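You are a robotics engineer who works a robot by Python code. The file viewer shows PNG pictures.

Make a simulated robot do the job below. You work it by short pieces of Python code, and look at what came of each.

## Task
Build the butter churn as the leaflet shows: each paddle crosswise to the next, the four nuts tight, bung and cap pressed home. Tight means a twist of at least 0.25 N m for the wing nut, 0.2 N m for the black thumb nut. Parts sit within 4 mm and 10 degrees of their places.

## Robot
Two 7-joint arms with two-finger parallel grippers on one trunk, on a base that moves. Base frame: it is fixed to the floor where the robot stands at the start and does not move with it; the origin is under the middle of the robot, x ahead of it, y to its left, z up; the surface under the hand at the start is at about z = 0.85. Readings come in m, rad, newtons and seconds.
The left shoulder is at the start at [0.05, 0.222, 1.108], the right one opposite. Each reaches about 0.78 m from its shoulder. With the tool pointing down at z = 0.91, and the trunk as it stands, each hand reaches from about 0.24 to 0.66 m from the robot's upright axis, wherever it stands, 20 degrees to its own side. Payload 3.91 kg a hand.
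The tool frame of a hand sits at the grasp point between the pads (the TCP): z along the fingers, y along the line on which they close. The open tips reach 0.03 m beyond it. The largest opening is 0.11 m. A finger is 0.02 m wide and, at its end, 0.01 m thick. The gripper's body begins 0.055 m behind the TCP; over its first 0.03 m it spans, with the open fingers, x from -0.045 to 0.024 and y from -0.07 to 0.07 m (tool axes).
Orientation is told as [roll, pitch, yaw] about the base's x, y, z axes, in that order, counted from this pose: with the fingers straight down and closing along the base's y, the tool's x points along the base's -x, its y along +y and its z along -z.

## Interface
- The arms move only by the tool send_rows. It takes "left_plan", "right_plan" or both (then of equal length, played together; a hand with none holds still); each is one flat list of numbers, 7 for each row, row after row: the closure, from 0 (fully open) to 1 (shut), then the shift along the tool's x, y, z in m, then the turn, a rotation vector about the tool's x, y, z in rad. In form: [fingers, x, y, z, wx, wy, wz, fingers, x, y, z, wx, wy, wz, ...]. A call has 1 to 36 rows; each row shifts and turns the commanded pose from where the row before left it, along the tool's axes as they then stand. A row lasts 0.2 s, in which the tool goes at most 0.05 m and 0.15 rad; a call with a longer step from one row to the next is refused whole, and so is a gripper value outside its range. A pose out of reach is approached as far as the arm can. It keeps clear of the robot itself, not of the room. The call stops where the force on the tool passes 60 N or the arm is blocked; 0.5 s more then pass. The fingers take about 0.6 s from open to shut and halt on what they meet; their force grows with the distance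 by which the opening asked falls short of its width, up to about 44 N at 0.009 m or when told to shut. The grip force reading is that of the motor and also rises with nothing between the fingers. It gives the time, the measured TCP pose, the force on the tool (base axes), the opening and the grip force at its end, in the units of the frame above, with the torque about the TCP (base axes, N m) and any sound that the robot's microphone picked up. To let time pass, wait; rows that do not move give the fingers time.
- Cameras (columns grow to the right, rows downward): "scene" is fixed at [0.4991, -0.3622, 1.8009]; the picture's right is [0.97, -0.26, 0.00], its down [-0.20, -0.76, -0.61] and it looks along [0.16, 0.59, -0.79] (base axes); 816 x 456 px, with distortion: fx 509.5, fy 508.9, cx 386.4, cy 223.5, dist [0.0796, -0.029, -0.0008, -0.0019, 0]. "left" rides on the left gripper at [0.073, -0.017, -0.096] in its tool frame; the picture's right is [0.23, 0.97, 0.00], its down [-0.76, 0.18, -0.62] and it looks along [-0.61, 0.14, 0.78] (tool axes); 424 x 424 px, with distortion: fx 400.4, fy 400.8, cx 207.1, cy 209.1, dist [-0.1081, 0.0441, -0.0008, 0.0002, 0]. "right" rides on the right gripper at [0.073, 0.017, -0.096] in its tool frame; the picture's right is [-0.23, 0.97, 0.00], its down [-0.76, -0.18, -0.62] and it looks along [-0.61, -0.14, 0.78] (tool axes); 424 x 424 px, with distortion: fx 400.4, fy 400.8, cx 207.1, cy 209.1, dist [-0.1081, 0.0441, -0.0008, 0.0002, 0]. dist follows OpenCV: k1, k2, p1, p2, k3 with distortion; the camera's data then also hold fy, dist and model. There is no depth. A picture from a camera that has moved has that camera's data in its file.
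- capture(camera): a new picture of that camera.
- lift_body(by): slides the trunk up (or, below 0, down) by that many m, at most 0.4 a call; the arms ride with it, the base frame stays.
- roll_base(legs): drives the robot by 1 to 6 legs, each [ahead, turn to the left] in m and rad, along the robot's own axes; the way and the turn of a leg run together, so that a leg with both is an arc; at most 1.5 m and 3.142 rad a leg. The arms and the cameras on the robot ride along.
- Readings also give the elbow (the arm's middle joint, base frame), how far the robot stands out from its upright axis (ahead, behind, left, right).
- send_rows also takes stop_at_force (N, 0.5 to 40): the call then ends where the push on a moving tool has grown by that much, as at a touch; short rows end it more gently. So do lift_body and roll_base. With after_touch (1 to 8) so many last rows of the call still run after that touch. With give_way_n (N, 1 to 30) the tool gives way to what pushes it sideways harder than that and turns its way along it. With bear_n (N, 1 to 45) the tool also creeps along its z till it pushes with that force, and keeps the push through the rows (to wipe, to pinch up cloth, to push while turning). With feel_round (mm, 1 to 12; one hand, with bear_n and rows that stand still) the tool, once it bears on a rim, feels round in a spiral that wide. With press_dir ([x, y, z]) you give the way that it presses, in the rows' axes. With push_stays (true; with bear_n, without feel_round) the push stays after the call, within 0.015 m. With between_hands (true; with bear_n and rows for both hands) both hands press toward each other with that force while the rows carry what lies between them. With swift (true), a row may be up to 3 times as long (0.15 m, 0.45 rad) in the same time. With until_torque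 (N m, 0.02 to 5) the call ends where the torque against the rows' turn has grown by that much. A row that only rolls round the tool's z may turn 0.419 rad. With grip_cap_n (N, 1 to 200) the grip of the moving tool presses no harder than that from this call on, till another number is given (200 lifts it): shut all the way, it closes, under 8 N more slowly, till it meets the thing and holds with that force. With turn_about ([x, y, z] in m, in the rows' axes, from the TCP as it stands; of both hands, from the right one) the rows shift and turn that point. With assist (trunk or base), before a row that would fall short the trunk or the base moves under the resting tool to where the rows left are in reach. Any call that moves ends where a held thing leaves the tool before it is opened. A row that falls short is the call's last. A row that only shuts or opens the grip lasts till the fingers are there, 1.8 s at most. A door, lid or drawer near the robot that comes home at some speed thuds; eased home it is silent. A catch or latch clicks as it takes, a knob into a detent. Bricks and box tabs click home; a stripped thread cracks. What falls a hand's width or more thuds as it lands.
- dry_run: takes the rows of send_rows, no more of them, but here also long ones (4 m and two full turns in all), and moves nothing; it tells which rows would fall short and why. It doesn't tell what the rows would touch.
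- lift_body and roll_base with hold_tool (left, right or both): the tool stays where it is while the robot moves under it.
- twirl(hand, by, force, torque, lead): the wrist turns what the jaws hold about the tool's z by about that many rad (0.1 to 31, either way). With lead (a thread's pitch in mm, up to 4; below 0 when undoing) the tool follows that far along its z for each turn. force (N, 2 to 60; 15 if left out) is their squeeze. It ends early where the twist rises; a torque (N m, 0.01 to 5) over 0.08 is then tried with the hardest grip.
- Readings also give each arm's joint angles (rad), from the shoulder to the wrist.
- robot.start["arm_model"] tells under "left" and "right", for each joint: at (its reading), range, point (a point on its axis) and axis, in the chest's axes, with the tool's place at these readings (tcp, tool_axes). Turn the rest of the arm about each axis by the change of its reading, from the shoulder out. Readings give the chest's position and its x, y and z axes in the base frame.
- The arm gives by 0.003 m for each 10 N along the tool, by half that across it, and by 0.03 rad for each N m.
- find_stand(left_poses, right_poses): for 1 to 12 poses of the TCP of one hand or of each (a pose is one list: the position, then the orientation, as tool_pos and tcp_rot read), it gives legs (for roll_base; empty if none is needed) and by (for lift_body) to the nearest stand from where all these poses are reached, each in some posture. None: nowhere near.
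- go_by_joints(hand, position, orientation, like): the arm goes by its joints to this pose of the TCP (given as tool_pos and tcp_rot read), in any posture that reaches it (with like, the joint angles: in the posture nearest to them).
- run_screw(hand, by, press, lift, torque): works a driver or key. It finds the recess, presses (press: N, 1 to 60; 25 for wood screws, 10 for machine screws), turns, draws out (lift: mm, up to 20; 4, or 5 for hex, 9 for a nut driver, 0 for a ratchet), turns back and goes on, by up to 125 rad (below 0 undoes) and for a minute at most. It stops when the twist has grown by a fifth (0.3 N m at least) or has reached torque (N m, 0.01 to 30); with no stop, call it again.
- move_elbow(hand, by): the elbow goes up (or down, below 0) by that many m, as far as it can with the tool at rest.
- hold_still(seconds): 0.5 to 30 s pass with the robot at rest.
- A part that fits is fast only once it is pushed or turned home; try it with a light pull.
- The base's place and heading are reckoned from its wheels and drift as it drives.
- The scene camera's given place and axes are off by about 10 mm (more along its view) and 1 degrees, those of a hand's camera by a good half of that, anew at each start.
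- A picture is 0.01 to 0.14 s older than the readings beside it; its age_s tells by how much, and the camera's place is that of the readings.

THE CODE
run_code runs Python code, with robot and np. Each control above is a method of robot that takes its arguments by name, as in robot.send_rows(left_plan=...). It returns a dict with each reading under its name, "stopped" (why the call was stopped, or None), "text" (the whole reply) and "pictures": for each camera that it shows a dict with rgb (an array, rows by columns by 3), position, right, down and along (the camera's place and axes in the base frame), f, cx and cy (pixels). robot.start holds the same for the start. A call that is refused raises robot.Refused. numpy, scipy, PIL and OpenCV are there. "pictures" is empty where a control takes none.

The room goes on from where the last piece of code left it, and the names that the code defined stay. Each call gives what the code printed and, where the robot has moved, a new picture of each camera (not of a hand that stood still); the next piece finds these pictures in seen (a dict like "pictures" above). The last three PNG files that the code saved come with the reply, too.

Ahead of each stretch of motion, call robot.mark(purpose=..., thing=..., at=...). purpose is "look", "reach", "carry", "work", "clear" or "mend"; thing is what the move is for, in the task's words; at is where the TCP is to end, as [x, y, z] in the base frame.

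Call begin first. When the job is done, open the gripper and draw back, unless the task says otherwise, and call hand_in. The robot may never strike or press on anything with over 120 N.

Request:
begin()

```text
The code runs in /workdir/runs/start0.
t: 0.0
left_tool_pos: [0.3381, 0.4438, 1.0719]
left_tcp_rot: [0.0, 0.001, 0.0]
left_force: [-0.5, 0.4, -0.6]
left_wrist_torque: [-0.01, 0.0, 0.04]
left_grip_width: 0.11
left_grasp_force: 0.1
left_joint angles: [0.073, 1.874, 0.199, 1.803, 1.936, -1.758, 0.286]
left_elbow: [0.0634, 0.5065, 1.2024]
right_tool_pos: [0.3385, 0.0492, 1.1757]
right_tcp_rot: [0.002, 0.0, 0.0]
right_force: [0.0, 0.0, -0.1]
right_wrist_torque: [0.0, 0.0, -0.01]
right_grip_width: 0.1098
right_grasp_force: 0.1
right_joint angles: [2.149, 0.063, -1.374, 1.408, -1.016, 1.857, -1.655]
right_elbow: [0.2981, -0.2211, 1.2738]
trunk travel left (down, up): [-0.35, 0.132]
robot x, y, heading: [-0.0021, -0.0023, -0.004]
stands out: [0.383, 0.293, 0.57, 0.293]
chest position: [0.001, 0.0002, 1.108]
chest axes: [[1.0, 0.0, 0.0], [0.0, 1.0, 0.0], [0.0, 0.0, 1.0]]
at 0 s; pictures: scene, right, left
```

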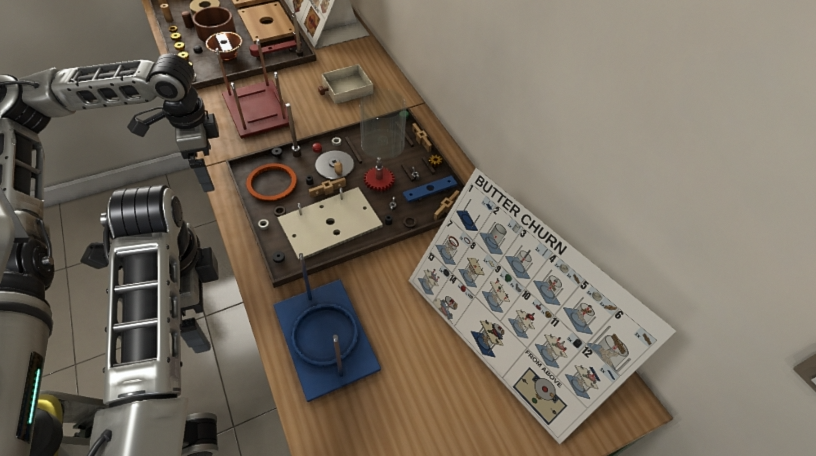

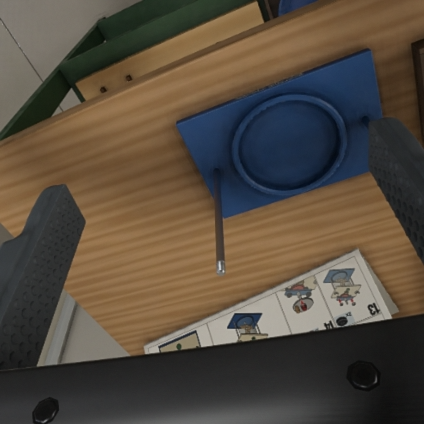

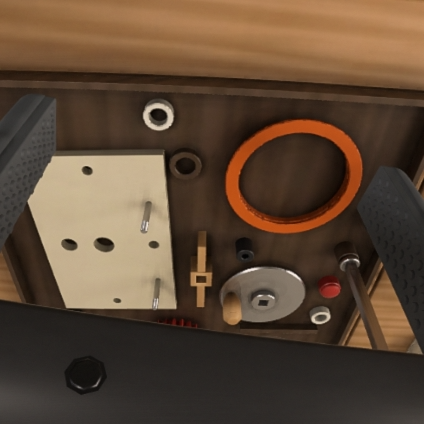

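```python
import cv2, numpy as np
from PIL import Image
print(robot.start.keys())
for k,v in robot.start['pictures'].items():
    print(k,{a:(b if a!='rgb' else b.shape) for a,b in v.items()})
print(robot.start['arm_model'])
def crop(img,x0,y0,x1,y1,s,name):
    im=Image.fromarray(img[y0:y1,x0:x1]).resize((int((x1-x0)*s),int((y1-y0)*s)),Image.LANCZOS); im.save(name)
sc=robot.start['pictures']['scene']['rgb']
crop(sc,400,160,690,450,4,'a.png')
crop(sc,215,85,475,295,5,'b.png')
```

```text
dict_keys(['stopped', 'text', 't', 'left_tool_pos', 'left_tcp_rot', 'left_force', 'left_wrist_torque', 'left_grip_width', 'left_grasp_force', 'left_joint angles', 'left_elbow', 'right_tool_pos', 'right_tcp_rot', 'right_force', 'right_wrist_torque', 'right_grip_width', 'right_grasp_force', 'right_joint angles', 'right_elbow', 'trunk travel left (down, up)', 'robot x, y, heading', 'stands out', 'chest position', 'chest axes', 'pictures', 'arm_model'])
scene {'position': array([ 0.4991, -0.3622,  1.8009]), 'right': array([ 0.9658, -0.2593,  0.    ]), 'down': array([-0.2048, -0.7631, -0.613 ]), 'along': array([ 0.1589,  0.592 , -0.7901]), 'f': 509.5, 'cx': 386.4, 'cy': 223.5, 'fy': 508.9, 'dist': array([ 0.0796, -0.029 , -0.0008, -0.0019,  0.    ]), 'model': 'radial', 'age_s': 0.099, 'rgb': (456, 816, 3)}
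right {'position': array([0.2656, 0.0664, 1.2725]), 'right': array([2.267e-01, 9.740e-01, 5.000e-04]), 'down': array([ 0.7628, -0.1778,  0.6216]), 'along': array([ 0.6056, -0.1406, -0.7833]), 'f': 400.4, 'cx': 207.1, 'cy': 209.1, 'fy': 400.8, 'dist': array([-0.1081,  0.0441, -0.0008,  0.0002,  0.    ]), 'model': 'radial', 'age_s': 0.102, 'rgb': (424, 424, 3)}
left {'position': array([0.2645, 0.4254, 1.1677]), 'right': array([-2.260e-01,  9.741e-01,  3.000e-04]), 'down': array([0.7626, 0.1767, 0.6223]), 'along': array([ 0.6061,  0.1409, -0.7828]), 'f': 400.4, 'cx': 207.1, 'cy': 209.1, 'fy': 400.8, 'dist': array([-0.1081,  0.0441, -0.0008,  0.0002,  0.    ]), 'model': 'radial', 'age_s': 0.112, 'rgb': (424, 424, 3)}
{'left': {'at': [0.074, 1.87396, 0.19967, 1.8038, 1.9354, -1.75737, 0.28606], 'range': [[-1.15192, 2.96706], [-0.40143, 2.56563], [-2.56563, 2.56563], [0.03491, 2.51327], [-2.86234, 2.86234], [-2.00713, 2.00713], [-3.00197, 3.00197]], 'point': [[0.05, 0.1578, 0.0], [0.05, 0.2222, 0.0], [0.048, 0.3074, 0.0266], [0.0627, 0.5051, 0.0938], [0.1536, 0.4978, 0.1179], [0.3382, 0.4433, 0.1542], [0.3382, 0.4433, 0.0992]], 'axis': [[0.0, -1.0, 0.0], [0.9973, 0.0, 0.0739], [0.0221, -0.9544, -0.2977], [0.267, 0.2926, -0.9182], [-0.9425, 0.2779, -0.1855], [-0.2829, -0.9591, 0.0005], [0.0002, 0.0004, 1.0]], 'slides': [False, False, False, False, False, False, False], 'tcp': [0.3381, 0.4433, -0.0358], 'tool_axes': [[-1.0, 0.0007, 0.0002], [0.0007, 1.0, -0.0004], [-0.0002, -0.0004, -1.0]]}, 'right': {'at': [2.1485, 0.06248, -1.37392, 1.40866, -1.01526, 1.85633, -1.65457], 'range': [[-1.15192, 2.96706], [-0.40143, 2.56563], [-2.56563, 2.56563], [0.03491, 2.51327], [-2.86234, 2.86234], [-2.00713, 2.00713], [-3.00197, 3.00197]], 'point': [[0.05, -0.1578, 0.0], [0.05, -0.2222, 0.0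], [0.1246, -0.2278, 0.0487], [0.2977, -0.2212, 0.1661], [0.3218, -0.1375, 0.2023], [0.3375, 0.0497, 0.2577], [0.3375, 0.0497, 0.2027]], 'axis': [[0.0, -1.0, 0.0], [0.5461, 0.0, -0.8377], [0.8361, -0.0624, 0.545], [-0.5458, -0.1953, 0.8149], [0.0802, 0.9558, 0.2828], [-0.9965, 0.0836, -0.0001], [0.0002, 0.0012, -1.0]], 'slides': [False, False, False, False, False, False, False], 'tcp': [0.3375, 0.0499, 0.0677], 'tool_axes': [[-1.0, -0.0001, -0.0002], [-0.0001, 1.0, 0.0012], [0.0002, 0.0012, -1.0]]}}
at 0 s; pictures: a.png, b.png
```

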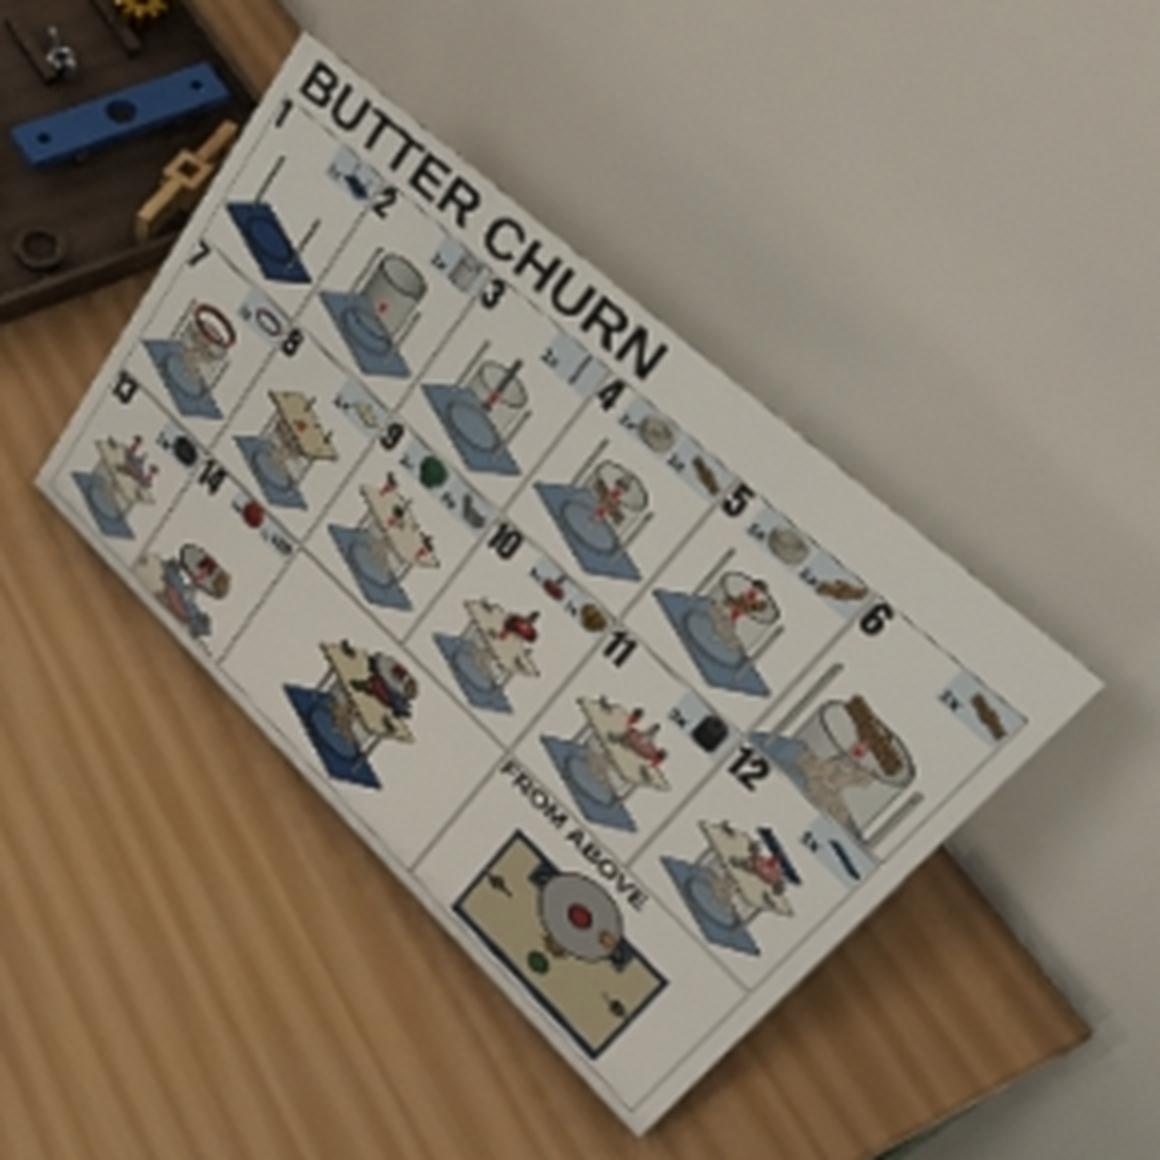

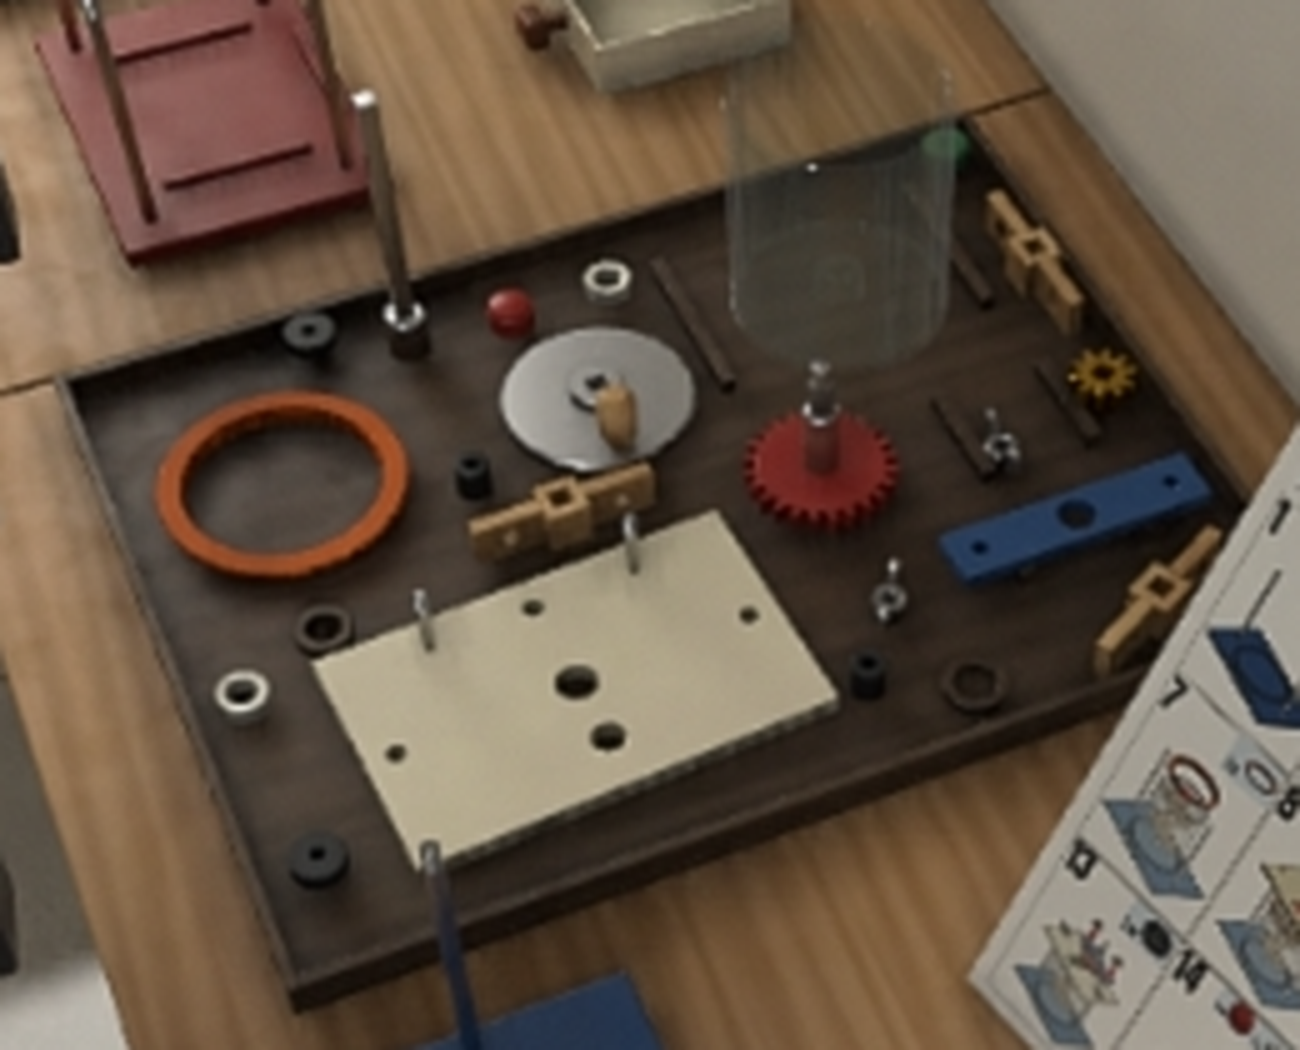

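```python
from scipy.spatial.transform import Rotation as Rot
np.set_printoptions(precision=4,suppress=True,linewidth=160)
def Kof(p): return np.array([[p['f'],0,p['cx']],[0,p.get('fy',p['f']),p['cy']],[0,0,1.]])
def Rof(p):
    R=np.array([p['right'],p['down'],p['along']],float).T
    u,s,vt=np.linalg.svd(R); return u@vt
def ray(p,uv):
    uv=np.array(uv,float).reshape(-1,1,2)
    n=cv2.undistortPointsIter(uv,Kof(p),np.array(p['dist'],float),None,None,(cv2.TERM_CRITERIA_COUNT|cv2.TERM_CRITERIA_EPS,50,1e-9)).reshape(-1,2)
    d=np.c_[n,np.ones(len(n))]@Rof(p).T
    return d/np.linalg.norm(d,axis=1,keepdims=True)
def onz(p,uv,z):
    d=ray(p,uv); o=np.array(p['position'])
    t=(z-o[2])/d[:,2]
    r=o+d*t[:,None]
    return r[0] if len(r)==1 else r
def proj(p,X):
    X=np.array(X,float).reshape(-1,3)
    Xc=(X-np.array(p['position']))@Rof(p)
    uv,_=cv2.projectPoints(Xc.reshape(-1,1,3),np.zeros(3),np.zeros(3),Kof(p),np.array(p['dist'],float))
    uv=uv.reshape(-1,2)
    return uv[0] if len(uv)==1 else uv
def tri(obs):
    A=np.zeros((3,3));b=np.zeros(3)
    for p,uv in obs:
        d=ray(p,uv)[0];M=np.eye(3)-np.outer(d,d);A+=M;b+=M@np.array(p['position'])
    X=np.linalg.solve(A,b)
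    return X,[np.round(proj(p,X)-uv,1) for p,uv in obs]
P0=robot.start['pictures']
S0,L0,R0=P0['scene'],P0['left'],P0['right']
def b2s(x,y): return (215+x/5-0.4,85+y/5-0.4)
for n,uv in dict(ring=(283,480),shaft=(408,345),cap=(510,310),wsp1=(607,280),wsp2=(242,692),wheel=(597,397),jar=(840,280),bung=(945,145),pad1=(560,497),pad2=(1035,245),pad3=(1160,583),gear=(820,465),pin=(1103,373),wn1=(1000,447),wn2=(888,598),bridge=(1076,513),bs1=(473,465),bs2=(868,665),tn1=(308,330),tn2=(318,855),br1=(324,627),br2=(973,683),lid=(576,682),t1=(60,378),t2=(297,997),t3=(968,118)).items():
    print(n,onz(S0,b2s(*uv),0.87))
for uv in [(275,303),(340,279),(381,369),(308,399),(326,333)]:
    print(uv,onz(S0,uv,0.86))
for uv in [(177,123),(371,49),(224,217),(290,143)]:
    print(uv,onz(R0,uv,0.86))
print(tri([(S0,(275,303)),(R0,(371,49))]))
print(tri([(S0,(308,399)),(R0,(177,123))]))
print(tri([(S0,(381,369)),(R0,(224,217))]))
print(tri([(S0,(336,337)),(R0,(221,267))]))
print(tri([(S0,b2s(576,682)),(L0,(104,243))]))
print(tri([(S0,b2s(242,692)),(L0,(158,115))]))
for uv in [(409,280),(560,443)]: print(onz(S0,uv,0.85))
crop(R0['rgb'],0,0,424,424,2.5,'a.png');crop(L0['rgb'],0,0,424,424,2.5,'b.png')
```

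```text
ring [0.4474 0.5378 0.87  ]
shaft [0.5213 0.6157 0.87  ]
cap [0.5765 0.6278 0.87  ]
wsp1 [0.6299 0.6372 0.87  ]
wsp2 [0.4125 0.4103 0.87  ]
wheel [0.6076 0.5544 0.87  ]
jar [0.7486 0.6057 0.87  ]
bung [0.8322 0.6947 0.87  ]
pad1 [0.5765 0.492  0.87  ]
pad2 [0.8561 0.6047 0.87  ]
pad3 [0.843  0.3632 0.87  ]
gear [0.7051 0.4799 0.87  ]
pin [0.861  0.5042 0.87  ]
wn1 [0.7951 0.4684 0.87  ]
wn2 [0.7148 0.388  0.87  ]
bridge [0.8181 0.4164 0.87  ]
bs1 [0.539  0.5241 0.87  ]
bs2 [0.6949 0.3511 0.87  ]
tn1 [0.4734 0.6395 0.87  ]
tn2 [0.4339 0.3106 0.87  ]
br1 [0.4539 0.4393 0.87  ]
br2 [0.7392 0.3281 0.87  ]
lid [0.5616 0.3764 0.87  ]
t1 [0.3485 0.6361 0.87  ]
t2 [0.4159 0.2406 0.87  ]
t3 [0.8509 0.7133 0.87  ]
(275, 303) [0.4113 0.2009 0.86  ]
(340, 279) [0.5528 0.2225 0.86  ]
(381, 369) [0.5876 0.0064 0.86  ]
(308, 399) [ 0.4447 -0.013   0.86  ]
(326, 333) [0.5003 0.1066 0.86  ]
(177, 123) [ 0.4561 -0.0126  0.86  ]
(371, 49) [0.4192 0.2031 0.86  ]
(224, 217) [0.6028 0.0113 0.86  ]
(290, 143) [0.5105 0.1092 0.86  ]
(array([0.4134, 0.1969, 0.8712]), [array([ 0.4, -1.3]), array([-2.5, -1.1])])
(array([ 0.4482, -0.0134,  0.8696]), [array([ 1.4, -2.1]), array([-3.1, -2.3])])
(array([0.5902, 0.0082, 0.8691]), [array([ 1.1, -3.2]), array([-4. , -2.3])])
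(array([0.5169, 0.0163, 1.0277]), [array([ 0.9, -2.8]), array([-4.7, -2.7])])
(array([0.5639, 0.3835, 0.8649]), [array([ 0.6, -1.2]), array([-1.4, -2.6])])
(array([0.4126, 0.4178, 0.862 ]), [array([ 0.3, -0.4]), array([-0.5, -1.3])])
[0.6975 0.1873 0.85  ]
[ 0.8575 -0.1974  0.85  ]
at 0 s; pictures: a.png, b.png
```

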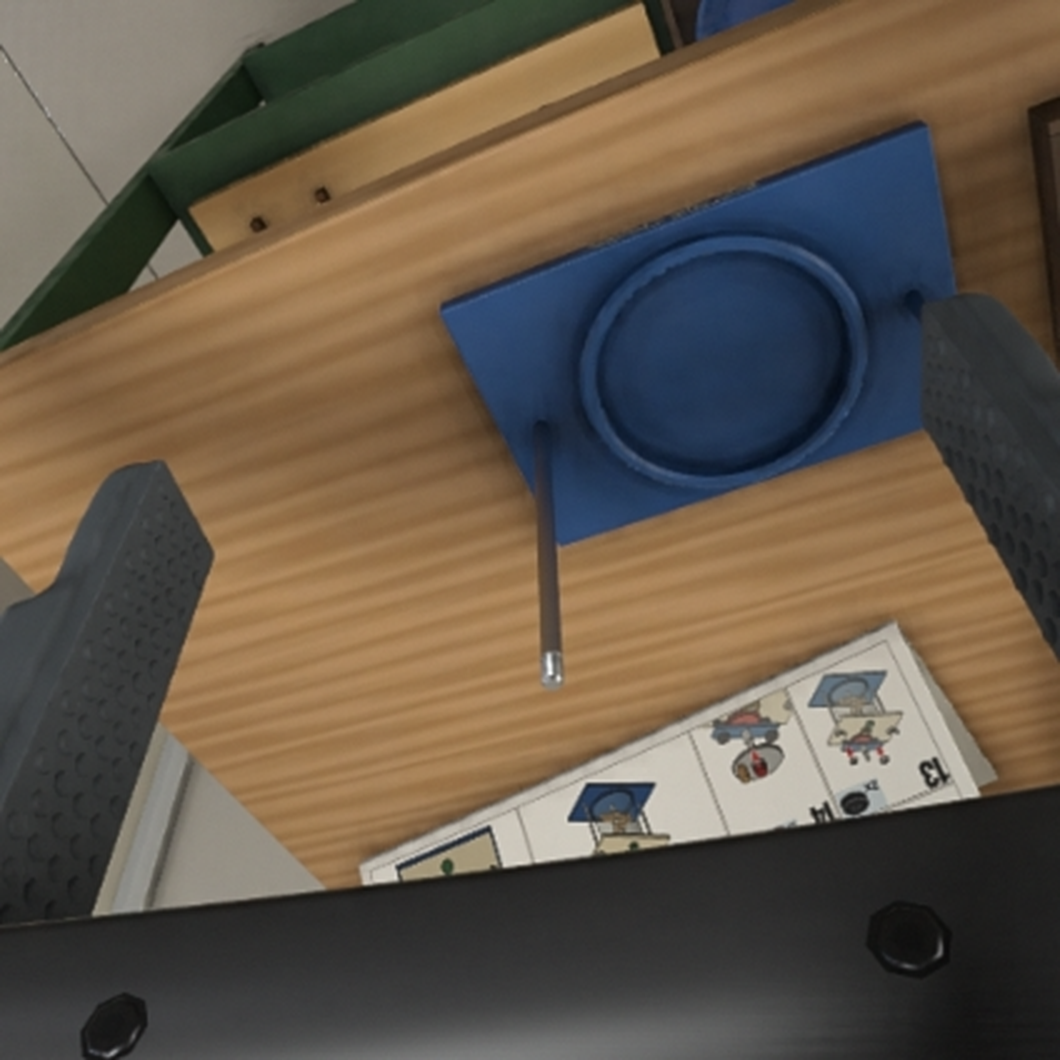

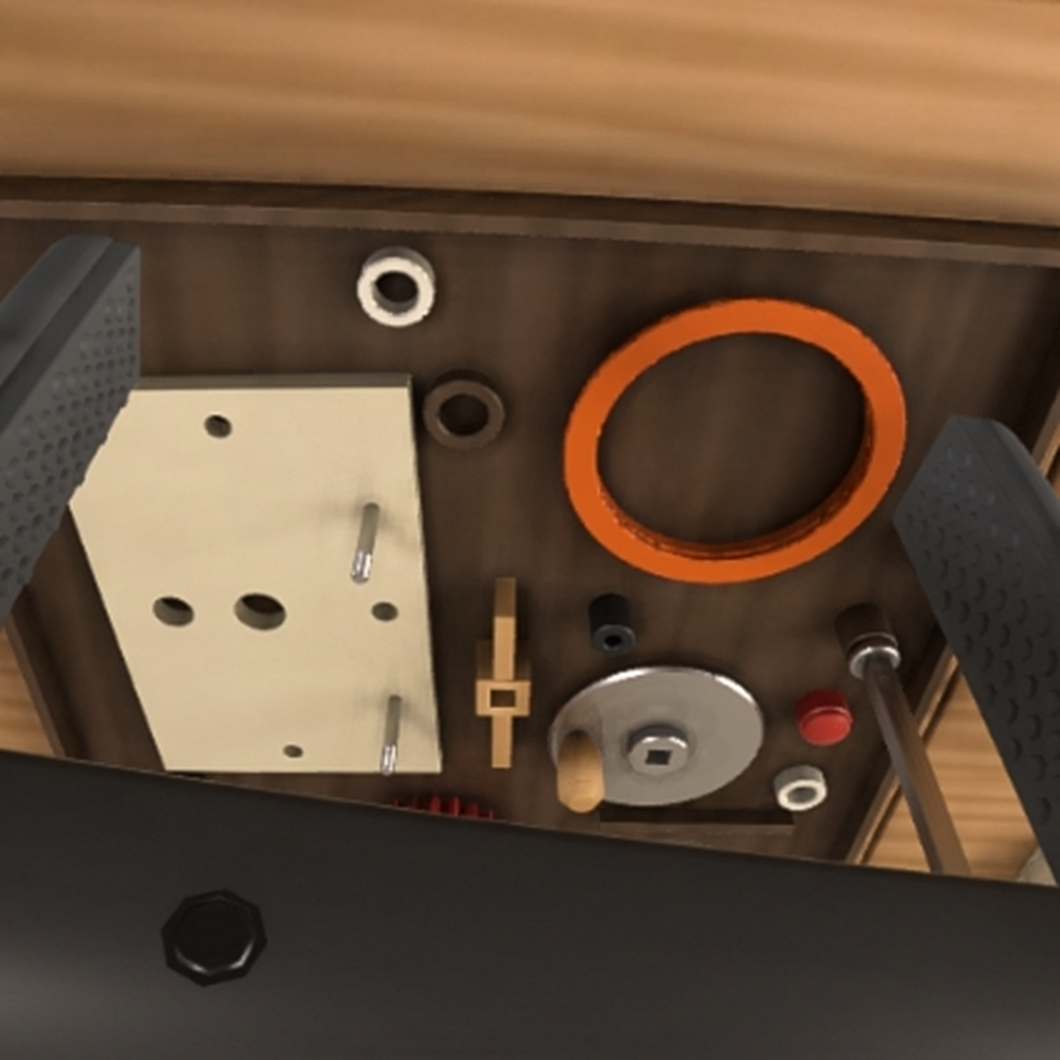

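```python
crop(sc,0,0,330,456,3,'a.png')
for uv in [(290,455),(250,315),(207,180),(150,25)]: print('edge',onz(S0,uv,0.85))
for uv in [(0,141),(315,2)]: print('edgeR',onz(R0,uv,0.85))
for z in [0,0.15,0.3]:
  print(z,[onz(R0,uv,z) for uv in [(60,65),(100,20),(258,3),(77,82),(290,8)]])
for z in [0.0,0.1,0.2]: print(z,onz(S0,(215,425),z),onz(S0,(190,420),z))
for pos in [[0.856,0.605,0.89],[0.832,0.695,0.89],[0.843,0.363,0.89],[0.749,0.606,0.97]]:
    r=robot.find_stand(left_poses=[pos+[0,0,0]]); print(pos,r.get('text'))
r=robot.find_stand(left_poses=[[0.856,0.605,0.89,0,0,0],[0.832,0.695,0.89,0,0,0],[0.843,0.363,0.89,0,0,0],[0.41,0.41,0.89,0,0,0],[0.505,0.108,1.1,0,0,0]]); print(r)
# rectify leaflet
src=np.array([[400+303/4,160+32/4],[400+1103/4,160+683/4],[400+640/4,160+1135/4],[400+36/4,160+485/4]],np.float32)-0.4
def undist(p,uv):
    return cv2.undistortPoints(np.array(uv,np.float32).reshape(-1,1,2),Kof(p),p['dist'],None,Kof(p)).reshape(-1,2)
ims=[robot.capture(camera='scene')['pictures']['scene']['rgb'].astype(np.float32) for i in range(6)]
avg=np.mean(ims,0)
und=cv2.undistort(avg,Kof(S0),S0['dist'])
H=cv2.getPerspectiveTransform(undist(S0,src),np.array([[0,0],[1500,0],[1500,1060],[0,1060]],np.float32))
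Image.fromarray(np.clip(cv2.warpPerspective(und,H,(1500,1060),flags=cv2.INTER_LANCZOS4)*1.3,0,255).astype(np.uint8)).save('b.png')
```

```text
edge [ 0.3991 -0.0954  0.85  ]
edge [0.3577 0.1925 0.85  ]
edge [0.2932 0.5994 0.85  ]
edge [0.1592 1.3418 0.85  ]
edgeR [ 0.432  -0.2313  0.85  ]
edgeR [0.3647 0.1519 0.85  ]
0 [array([ 0.5653, -0.4895,  0.    ]), array([ 0.4682, -0.3118,  0.    ]), array([0.5313, 0.1587, 0.    ]), array([ 0.6319, -0.4586,  0.    ]), array([0.5653, 0.2494, 0.    ])]
0.15 [array([ 0.53 , -0.424,  0.15 ]), array([ 0.4443, -0.2672,  0.15  ]), array([0.5   , 0.1478, 0.15  ]), array([ 0.5887, -0.3967,  0.15  ]), array([0.53  , 0.2278, 0.15  ])]
0.3 [array([ 0.4946, -0.3584,  0.3   ]), array([ 0.4204, -0.2226,  0.3   ]), array([0.4686, 0.1369, 0.3   ]), array([ 0.5455, -0.3348,  0.3   ]), array([0.4947, 0.2062, 0.3   ])]
0.0 [0.0806 0.3048 0.    ] [0.0011 0.3445 0.    ]
0.1 [0.1039 0.2678 0.1   ] [0.0287 0.3052 0.1   ]
0.2 [0.1271 0.2308 0.2   ] [0.0564 0.266  0.2   ]
[0.856, 0.605, 0.89] legs: None
by: None
[0.832, 0.695, 0.89] legs: None
by: None
[0.843, 0.363, 0.89] legs: None
by: None
[0.749, 0.606, 0.97] legs: [[0.0, -1.571], [-0.45, 0.0], [0.0, 0.524]]
by: 0.0
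{'stopped': None, 'text': 'legs: None\nby: None', 'legs': None, 'by': None, 'pictures': {}}
at 0 s; pictures: scene, a.png, b.png
```

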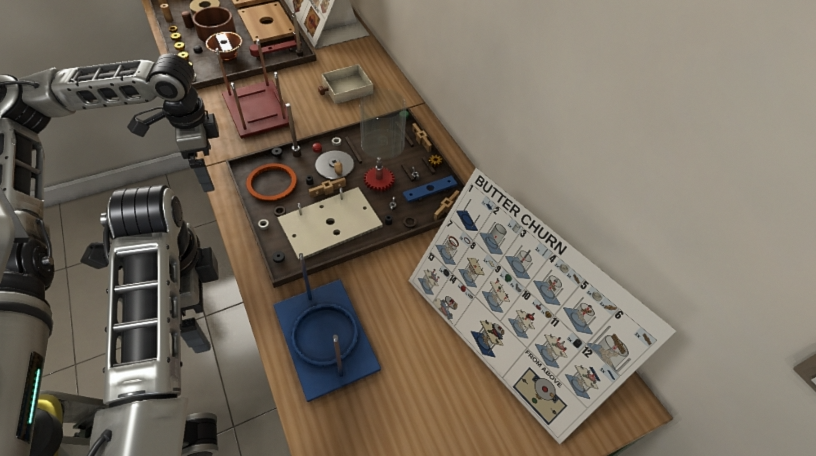

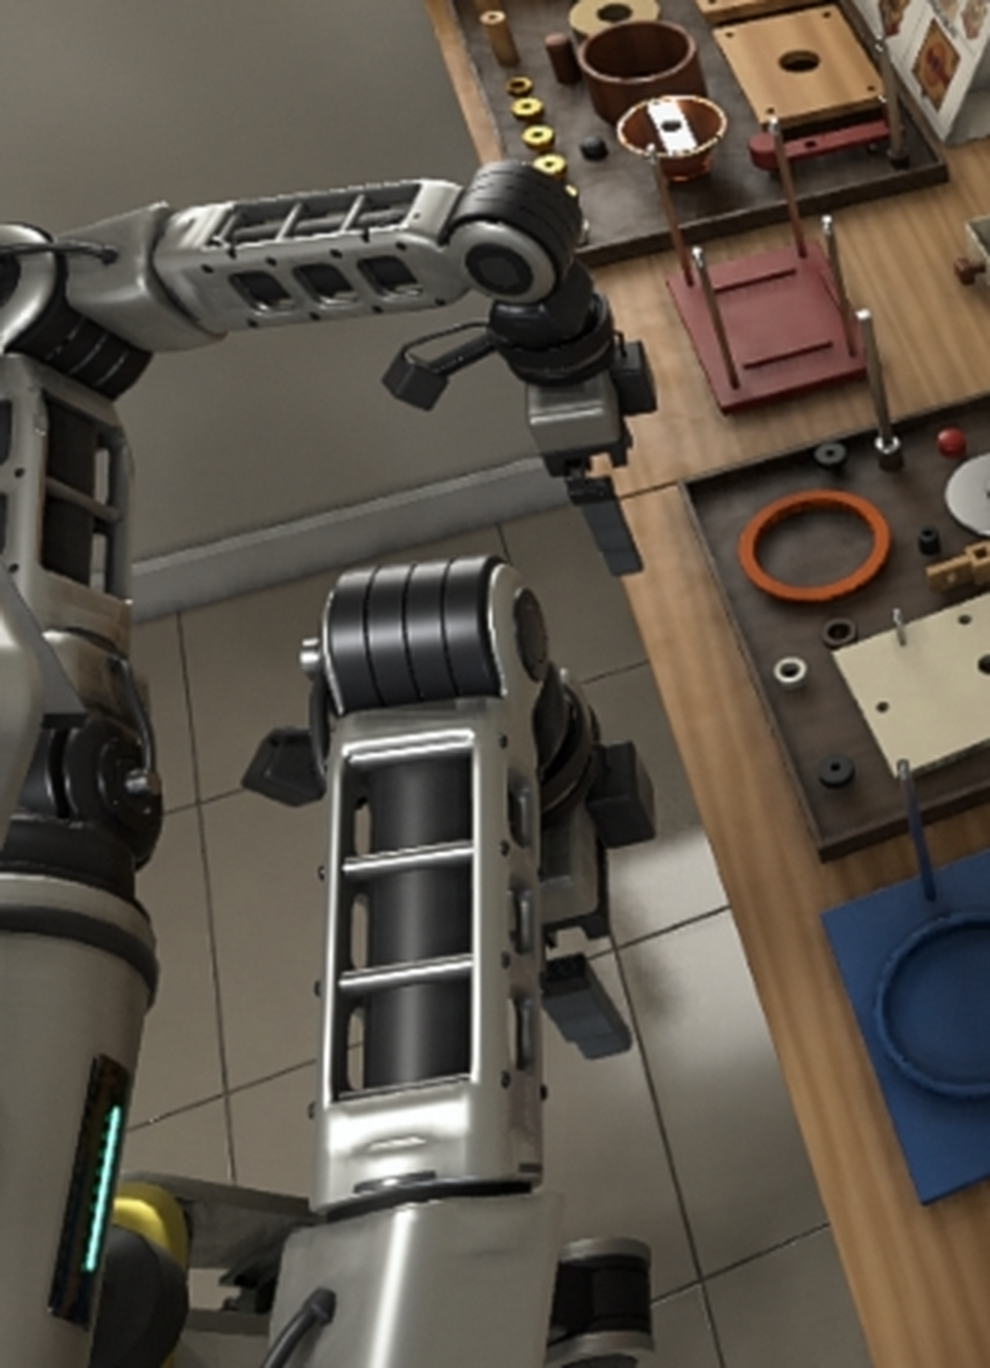

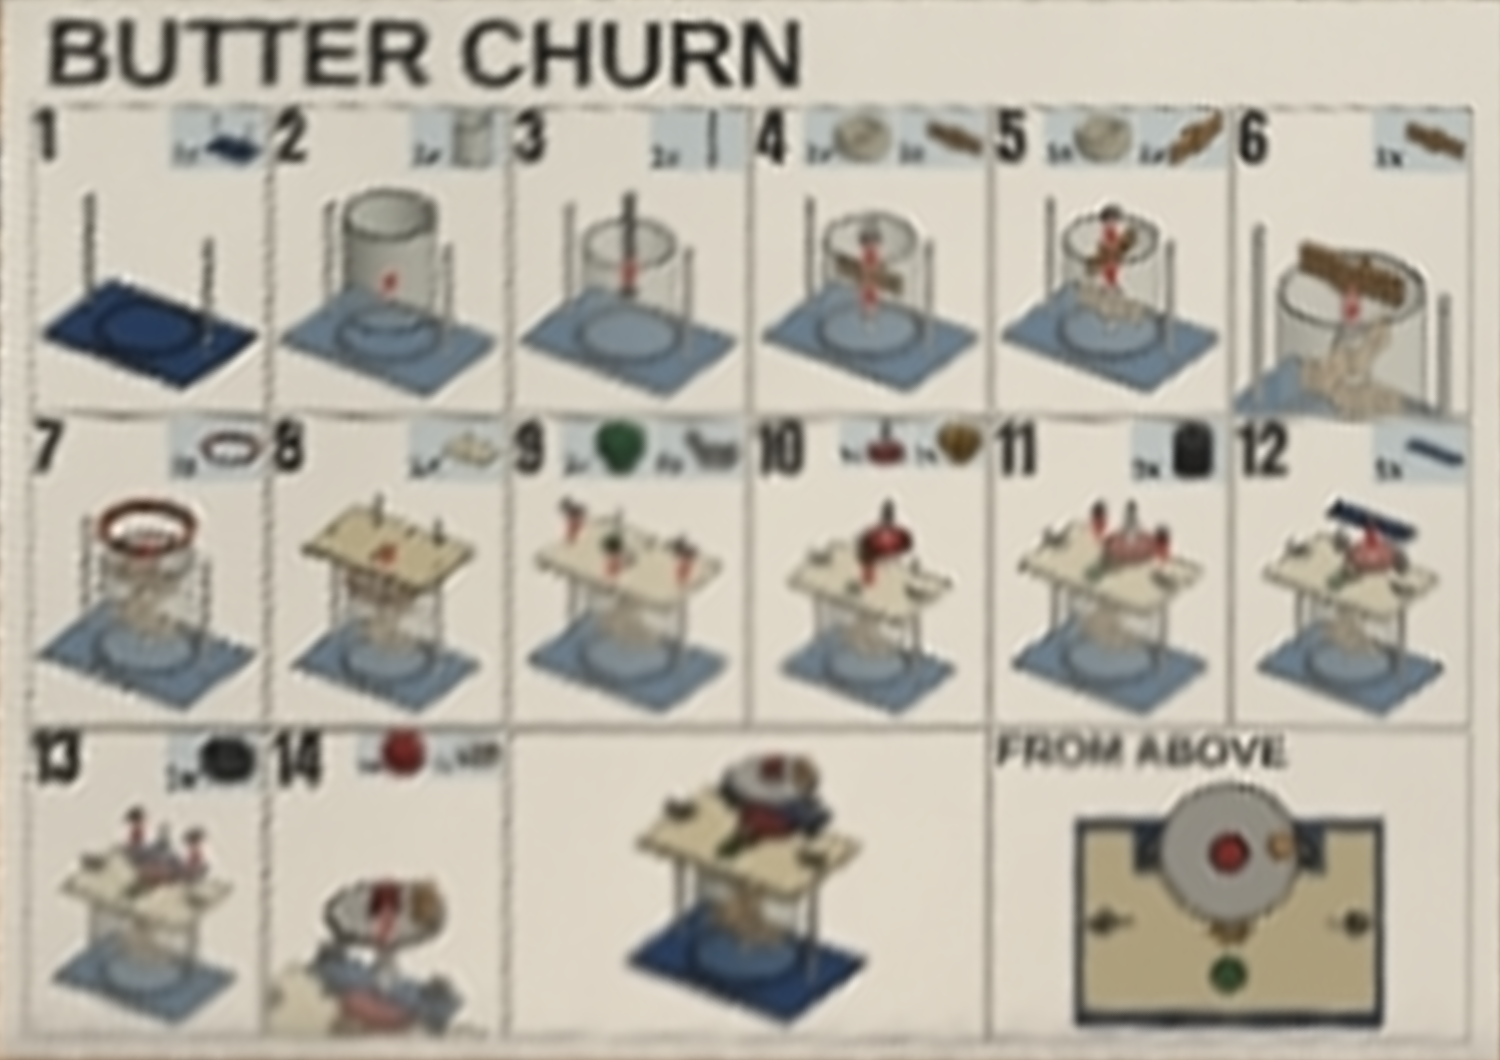

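```python
im=Image.fromarray(np.clip(avg*1.6,0,255).astype(np.uint8)).resize((816*2,456*2),Image.LANCZOS)
im=np.array(im)
for z,c in [(0.0,(255,0,0)),(0.25,(0,255,0))]:
    a=np.linspace(0,2*np.pi,60)
    for q in proj(S0,np.c_[0.293*np.cos(a),0.293*np.sin(a),z+0*a]): cv2.circle(im,(int(q[0]*2),int(q[1]*2)),2,c,-1)
for z in [0.7,0.85,1.0]:
  for r,c in [(0.1,(0,0,255))]:
    for q in proj(S0,np.c_[r*np.cos(a),r*np.sin(a),z+0*a]): cv2.circle(im,(int(q[0]*2),int(q[1]*2)),1,c,-1)
Image.fromarray(im[300:,:700]).resize((1400,1224)).save('a.png')
def endpose(legs):
    x=y=h=0
    for d,t in legs:
        if abs(t)<1e-6: x+=d*np.cos(h);y+=d*np.sin(h)
        else:
            x+=d/t*(np.sin(h+t)-np.sin(h));y+=-d/t*(np.cos(h+t)-np.cos(h));h+=t
    return x,y,h
for pos in [[0.68,0.25],[0.72,0.25],[0.76,0.25],[0.80,0.25],[0.84,0.25],[0.72,0.45],[0.76,0.45],[0.80,0.45],[0.82,0.42],[0.78,0.6]]:
    r=robot.find_stand(left_poses=[pos+[0.89,0,0,0]])
    if r['legs'] is not None:
        x,y,h=endpose(r['legs']); print(pos,r['legs'],r['by'],'u=%.3f'%(x*np.cos(.16)+y*np.sin(.16)),np.round([x,y,h],3))
    else: print(pos,None)
```

```text
[0.68, 0.25] [[0.075, 0.0], [0.0, -0.524]] 0.0 u=0.074 [ 0.075  0.    -0.524]
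[0.72, 0.25] [[0.075, 0.0], [0.0, -1.047]] 0.0 u=0.074 [ 0.075  0.    -1.047]
[0.76, 0.25] [[0.075, 0.0], [0.0, -1.047]] 0.0 u=0.074 [ 0.075  0.    -1.047]
[0.8, 0.25] [[0.075, 0.0], [0.0, -1.047]] 0.0 u=0.074 [ 0.075  0.    -1.047]
[0.84, 0.25] None
[0.72, 0.45] [[0.0, -1.571], [-0.3, 0.0], [0.0, 0.524]] 0.0 u=0.048 [ 0.     0.3   -1.047]
[0.76, 0.45] [[0.0, -1.571], [-0.3, 0.0], [0.0, 0.524]] 0.0 u=0.048 [ 0.     0.3   -1.047]
[0.8, 0.45] None
[0.82, 0.42] None
[0.78, 0.6] None
at 0 s; pictures: scene, a.png
```

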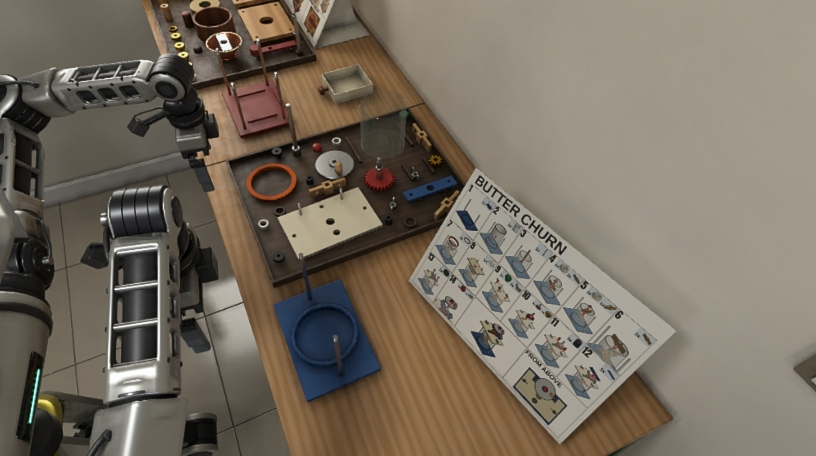

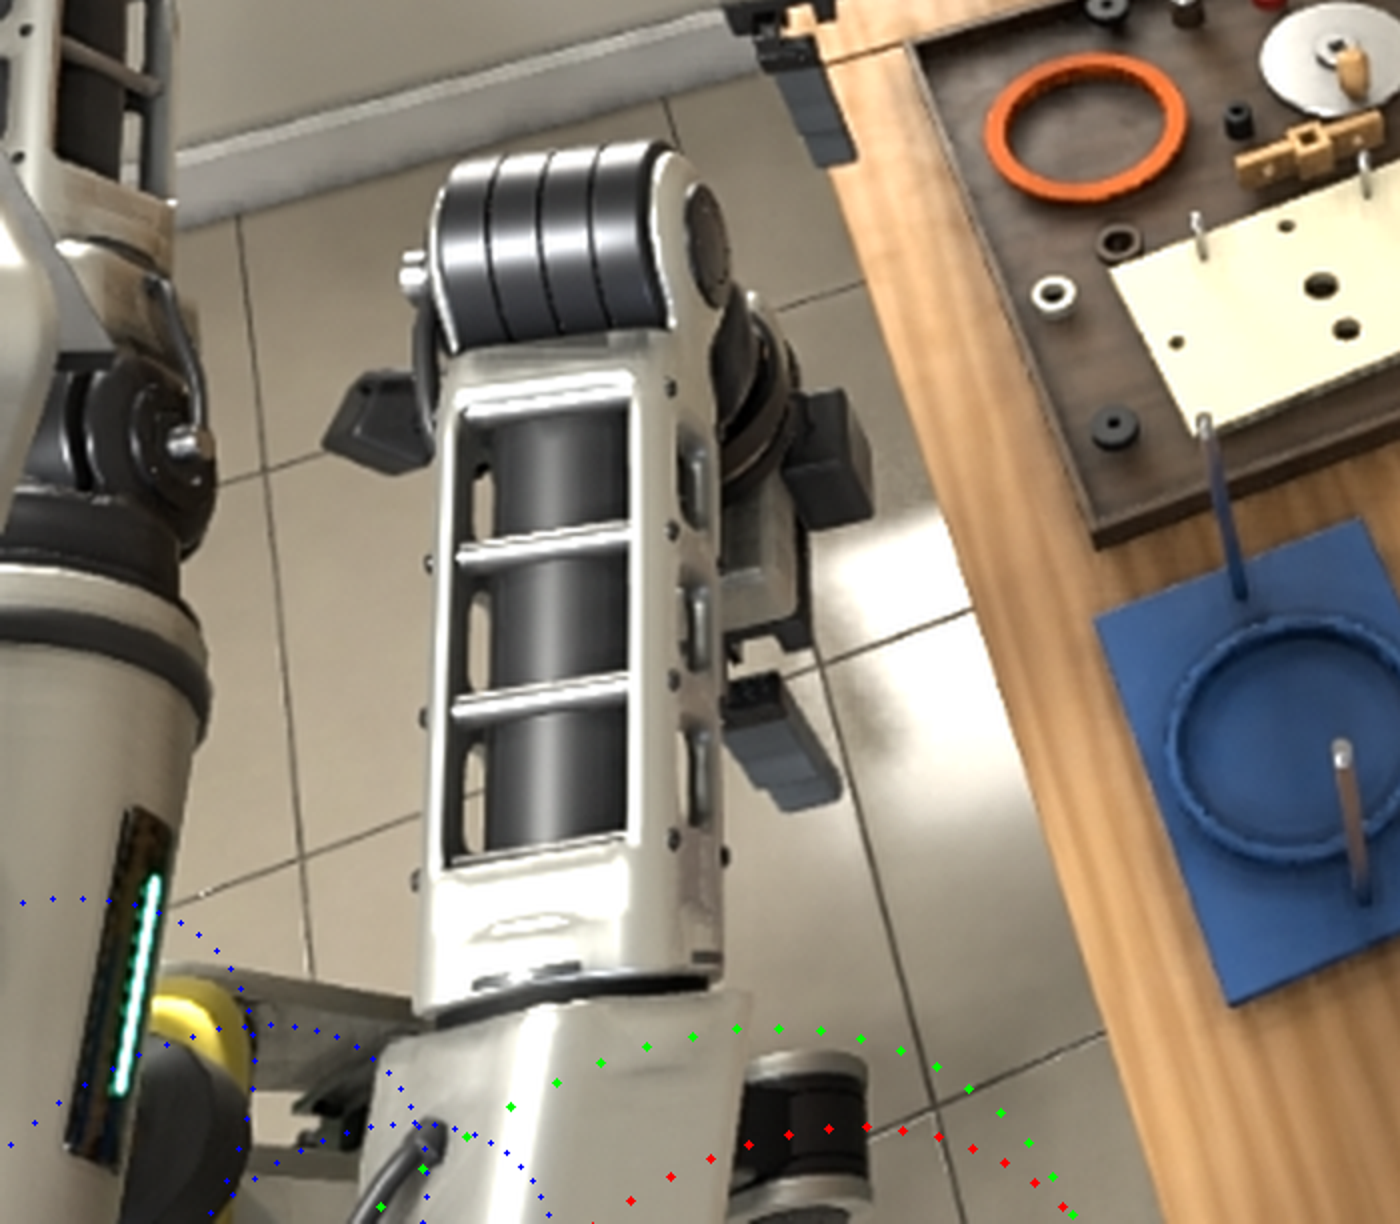

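```python
from scipy.spatial.transform import Slerp
from scipy.optimize import least_squares
RD=np.diag([-1.,1,-1])
def Rtool(rpy): return Rot.from_euler('xyz',rpy).as_matrix()@RD
def rpy_of(R): return Rot.from_matrix(R@RD.T).as_euler('xyz')
def Rz(a): return Rot.from_euler('z',a).as_matrix()
ST=dict(robot.start)
def upd(r):
    for k,v in r.items():
        if k not in('pictures','text'): ST[k]=v
    return r
def pose(h): return np.array(ST[h+'_tool_pos'],float),Rtool(ST[h+'_tcp_rot'])
GR={'left':0.,'right':0.}
def w2c(w): return float(np.clip(1-w/0.11,0,1))
def mkrows(p0,R0_,g0,wps,vmax=0.04,wmax=0.13,blend=0.03,ease=True):
    """wps: list of (pos,R,closure); smooth path through them"""
    Ps=[np.array(p0,float)]+[np.array(w[0],float) for w in wps]
    Rs=[R0_]+[w[1] for w in wps]; Gs=[g0]+[w[2] for w in wps]
    T=[0]
    for i in range(len(wps)):
        v=wps[i][3] if len(wps[i])>3 else vmax
        d=np.linalg.norm(Ps[i+1]-Ps[i]);a=Rot.from_matrix(Rs[i].T@Rs[i+1]).magnitude()
        T.append(T[-1]+max(d/v,a/wmax,0.05))
    T=np.array(T);sl=Slerp(T,Rot.from_matrix(Rs));Ps=np.array(Ps)
    n=max(1,int(np.ceil(T[-1]))+(1 if ease and T[-1]>1.5 else 0))
    wt=np.ones(n)
    if ease and n>=3: wt[0]=wt[-1]=0.5
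    ts=np.clip(np.cumsum(wt)/wt.sum()*T[-1],0,T[-1])
    rows=[];p=Ps[0];R=Rs[0]
    for k,t in enumerate(ts):
        b=min(0.8,t,T[-1]-t) if blend else 0
        tt=np.linspace(t-b,t+b,7)
        q=np.array([np.interp(tt,T,Ps[:,j]).mean() for j in range(3)])
        Rq=sl(t).as_matrix()
        rows.append([float(np.interp(t,T,Gs))]+list(R.T@(q-p))+list(Rot.from_matrix(R.T@Rq).as_rotvec()))
        p,R=q,Rq
    return rows
def flat(rows): return [float(x) for r in rows for x in r]
def brief(r,h):
    print('t=%.1f'%r['t'],h,'pos',np.array(r[h+'_tool_pos']),'rot',np.array(r[h+'_tcp_rot']),'F',r[h+'_force'],'T',r[h+'_wrist_torque'],'w',r[h+'_grip_width'],'gf',r[h+'_grasp_force'],'elb',r[h+'_elbow'],'stopped:',r['stopped'])
    known=('t:','left_','right_','trunk','robot x','stands','chest')
    ex=[l for l in r['text'].split('\n') if l.strip() and not l.startswith(known)]
    if ex: print('   ',' | '.join(ex))
def send(h,rows,quiet=False,**kw):
    r=None
    for i in range(0,len(rows),36):
        r=upd(robot.send_rows(**{h+'_plan':flat(rows[i:i+36])},**kw))
        if r['stopped']: break
    GR[h]=rows[-1][0]
    if not quiet: brief(r,h)
    return r
def plan(h,wps,**k):
    p,R=pose(h); return mkrows(p,R,GR[h],wps,**k)
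def dry(h,rows):
    r=robot.dry_run(**{h+'_plan':flat(rows[:36])}); print(len(rows),'rows;',r['text']); return r
AM=robot.start['arm_model']
def fk(h,q,links=False):
    m=AM[h];R=np.eye(3);t=np.zeros(3);pts=[]
    for i in range(7):
        p=np.array(m['point'][i]);a=np.array(m['axis'][i]);a=a/np.linalg.norm(a)
        pts.append(R@p+t)
        Ri=Rot.from_rotvec(a*(q[i]-m['at'][i])).as_matrix()
        t=t+R@(p-Ri@p);R=R@Ri
    P=R@np.array(m['tcp'])+t;RR=R@np.array(m['tool_axes']).T
    return (P,RR,np.array(pts)) if links else (P,RR)
def ik(h,P,R,q0,stand=None,reg=0.003,elbz=None):
    # stand=(x,y,heading,chest z)
    if stand is None:
        c=np.array(ST['chest position']);C=np.array(ST['chest axes']).T
    else: c=np.array([stand[0],stand[1],stand[3]]);C=Rz(stand[2])
    Pc=C.T@(np.array(P)-c);Rc=C.T@R;rg=np.array(AM[h]['range'])
    def f(q):
        p,r,L=fk(h,q,True)
        e=[(p-Pc),0.2*Rot.from_matrix(Rc.T@r).as_rotvec(),reg*(q-q0)]
        if elbz is not None: e.append([0.05*(L[3][2]+c[2]-elbz)])
        return np.concatenate(e)
    s=least_squares(f,np.clip(q0,rg[:,0]+0.03,rg[:,1]-0.03),bounds=(rg[:,0]+0.02,rg[:,1]-0.02))
    p,r,L=fk(h,s.x,True)
    return s.x,np.linalg.norm(s.fun[:6]),(C@L[3]+c)
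for yaw in [1.2,1.57]:
    rows=plan('right',[([0.25,-0.2,1.16],Rtool([0,0,yaw]),0)])
    dry('right',rows)
    print(ik('right',[0.25,-0.2,1.16],Rtool([0,0,yaw]),np.array(ST['right_joint angles'])))
```

```text
11 rows; every row is in reach
(array([ 2.1769,  0.9516, -1.2512,  2.1492, -0.7667,  1.9871, -2.9036]), np.float64(0.00010194726606434225), array([ 0.2021, -0.4533,  1.2203]))
14 rows; right hand would fall short: row 13, 14 (row 13: joint 6, 7 at its end (1 is at the shoulder); short by 0.017 m and 0.105 rad; another posture of the arm reaches the last pose; with assist the robot looks for a place from which the rows are in reach)
(array([ 2.0087,  0.8752, -1.0244,  2.2235, -0.7617,  1.9871, -2.982 ]), np.float64(0.03582703572803921), array([ 0.2312, -0.4395,  1.2038]))
at 0 s; pictures: scene
```

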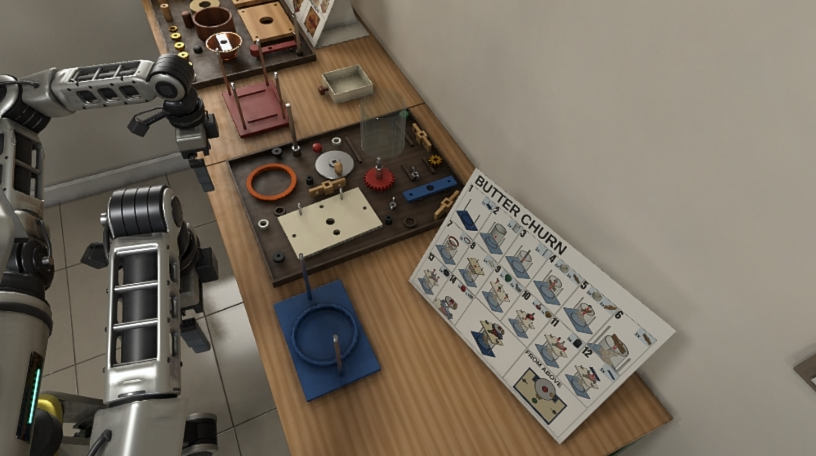

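```python
robot.mark(purpose='look',thing='room under the table, for driving up to the parts',at=[0.25,-0.2,1.12])
rows=plan('right',[([0.25,-0.2,1.12],Rtool([0,0,1.15]),0)])
r=send('right',rows)
```

```text
t=2.5 right pos [ 0.2492 -0.1982  1.1173] rot [0.001 0.    1.155] F [0.5, 0.0, -0.3] T [0.02, 0.0, 0.0] w 0.1098 gf 0.0 elb [0.2065, -0.4583, 1.1933] stopped: None
    right joints allow a turn about the tool's z of: [6.109, -0.175]
at 2 s; pictures: scene, right
```

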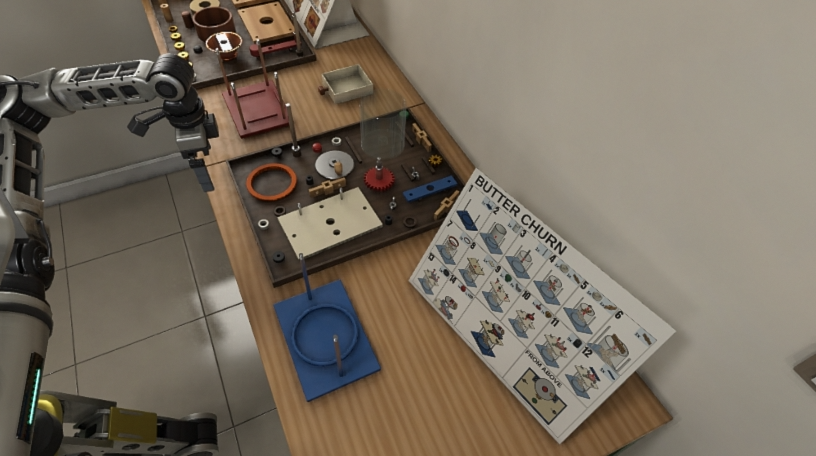

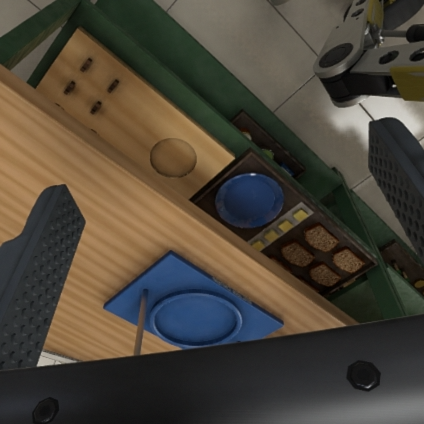

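```python
R1=seen['right'];S1=seen['scene']
crop(np.clip(R1['rgb']*1.7,0,255).astype(np.uint8),0,0,424,424,3,'a.png')
crop(np.clip(S1['rgb']*1.7,0,255).astype(np.uint8),0,330,260,456,5,'b.png')
cu,su=np.cos(0.16),np.sin(0.16)
def uv_(X): X=np.array(X); return np.array([X[0]*cu+X[1]*su,-X[0]*su+X[1]*cu,X[2]])
print(tri([(R0,(255,1)),(R1,(248,151))]))
for a,b in [((103,90),(87,65)),((129,78),(114,86))]: print(tri([(R0,a),(R1,b)]))
print(tri([(R0,(77,82)),(R1,(80,27))]))
print('knee',tri([(S1,(215,425)),(R1,(335,103))]))
```

```text
(array([0.4027, 0.1186, 0.5124]), [array([ -0.7, -10.6]), array([-7.2,  4.4])])
(array([ 0.5109, -0.2007,  0.5197]), [array([0. , 0.4]), array([ 0.4, -0.2])])
(array([ 0.5012, -0.1433,  0.5174]), [array([0. , 0.5]), array([ 0.4, -0.2])])
(array([ 0.4865, -0.2534,  0.4947]), [array([-0.1, -1.5]), array([-1.5,  0.9])])
knee (array([0.2001, 0.1129, 0.5329]), [array([-2. , -1.8]), array([-3.3, -1.3])])
at 2 s; pictures: a.png, b.png
```

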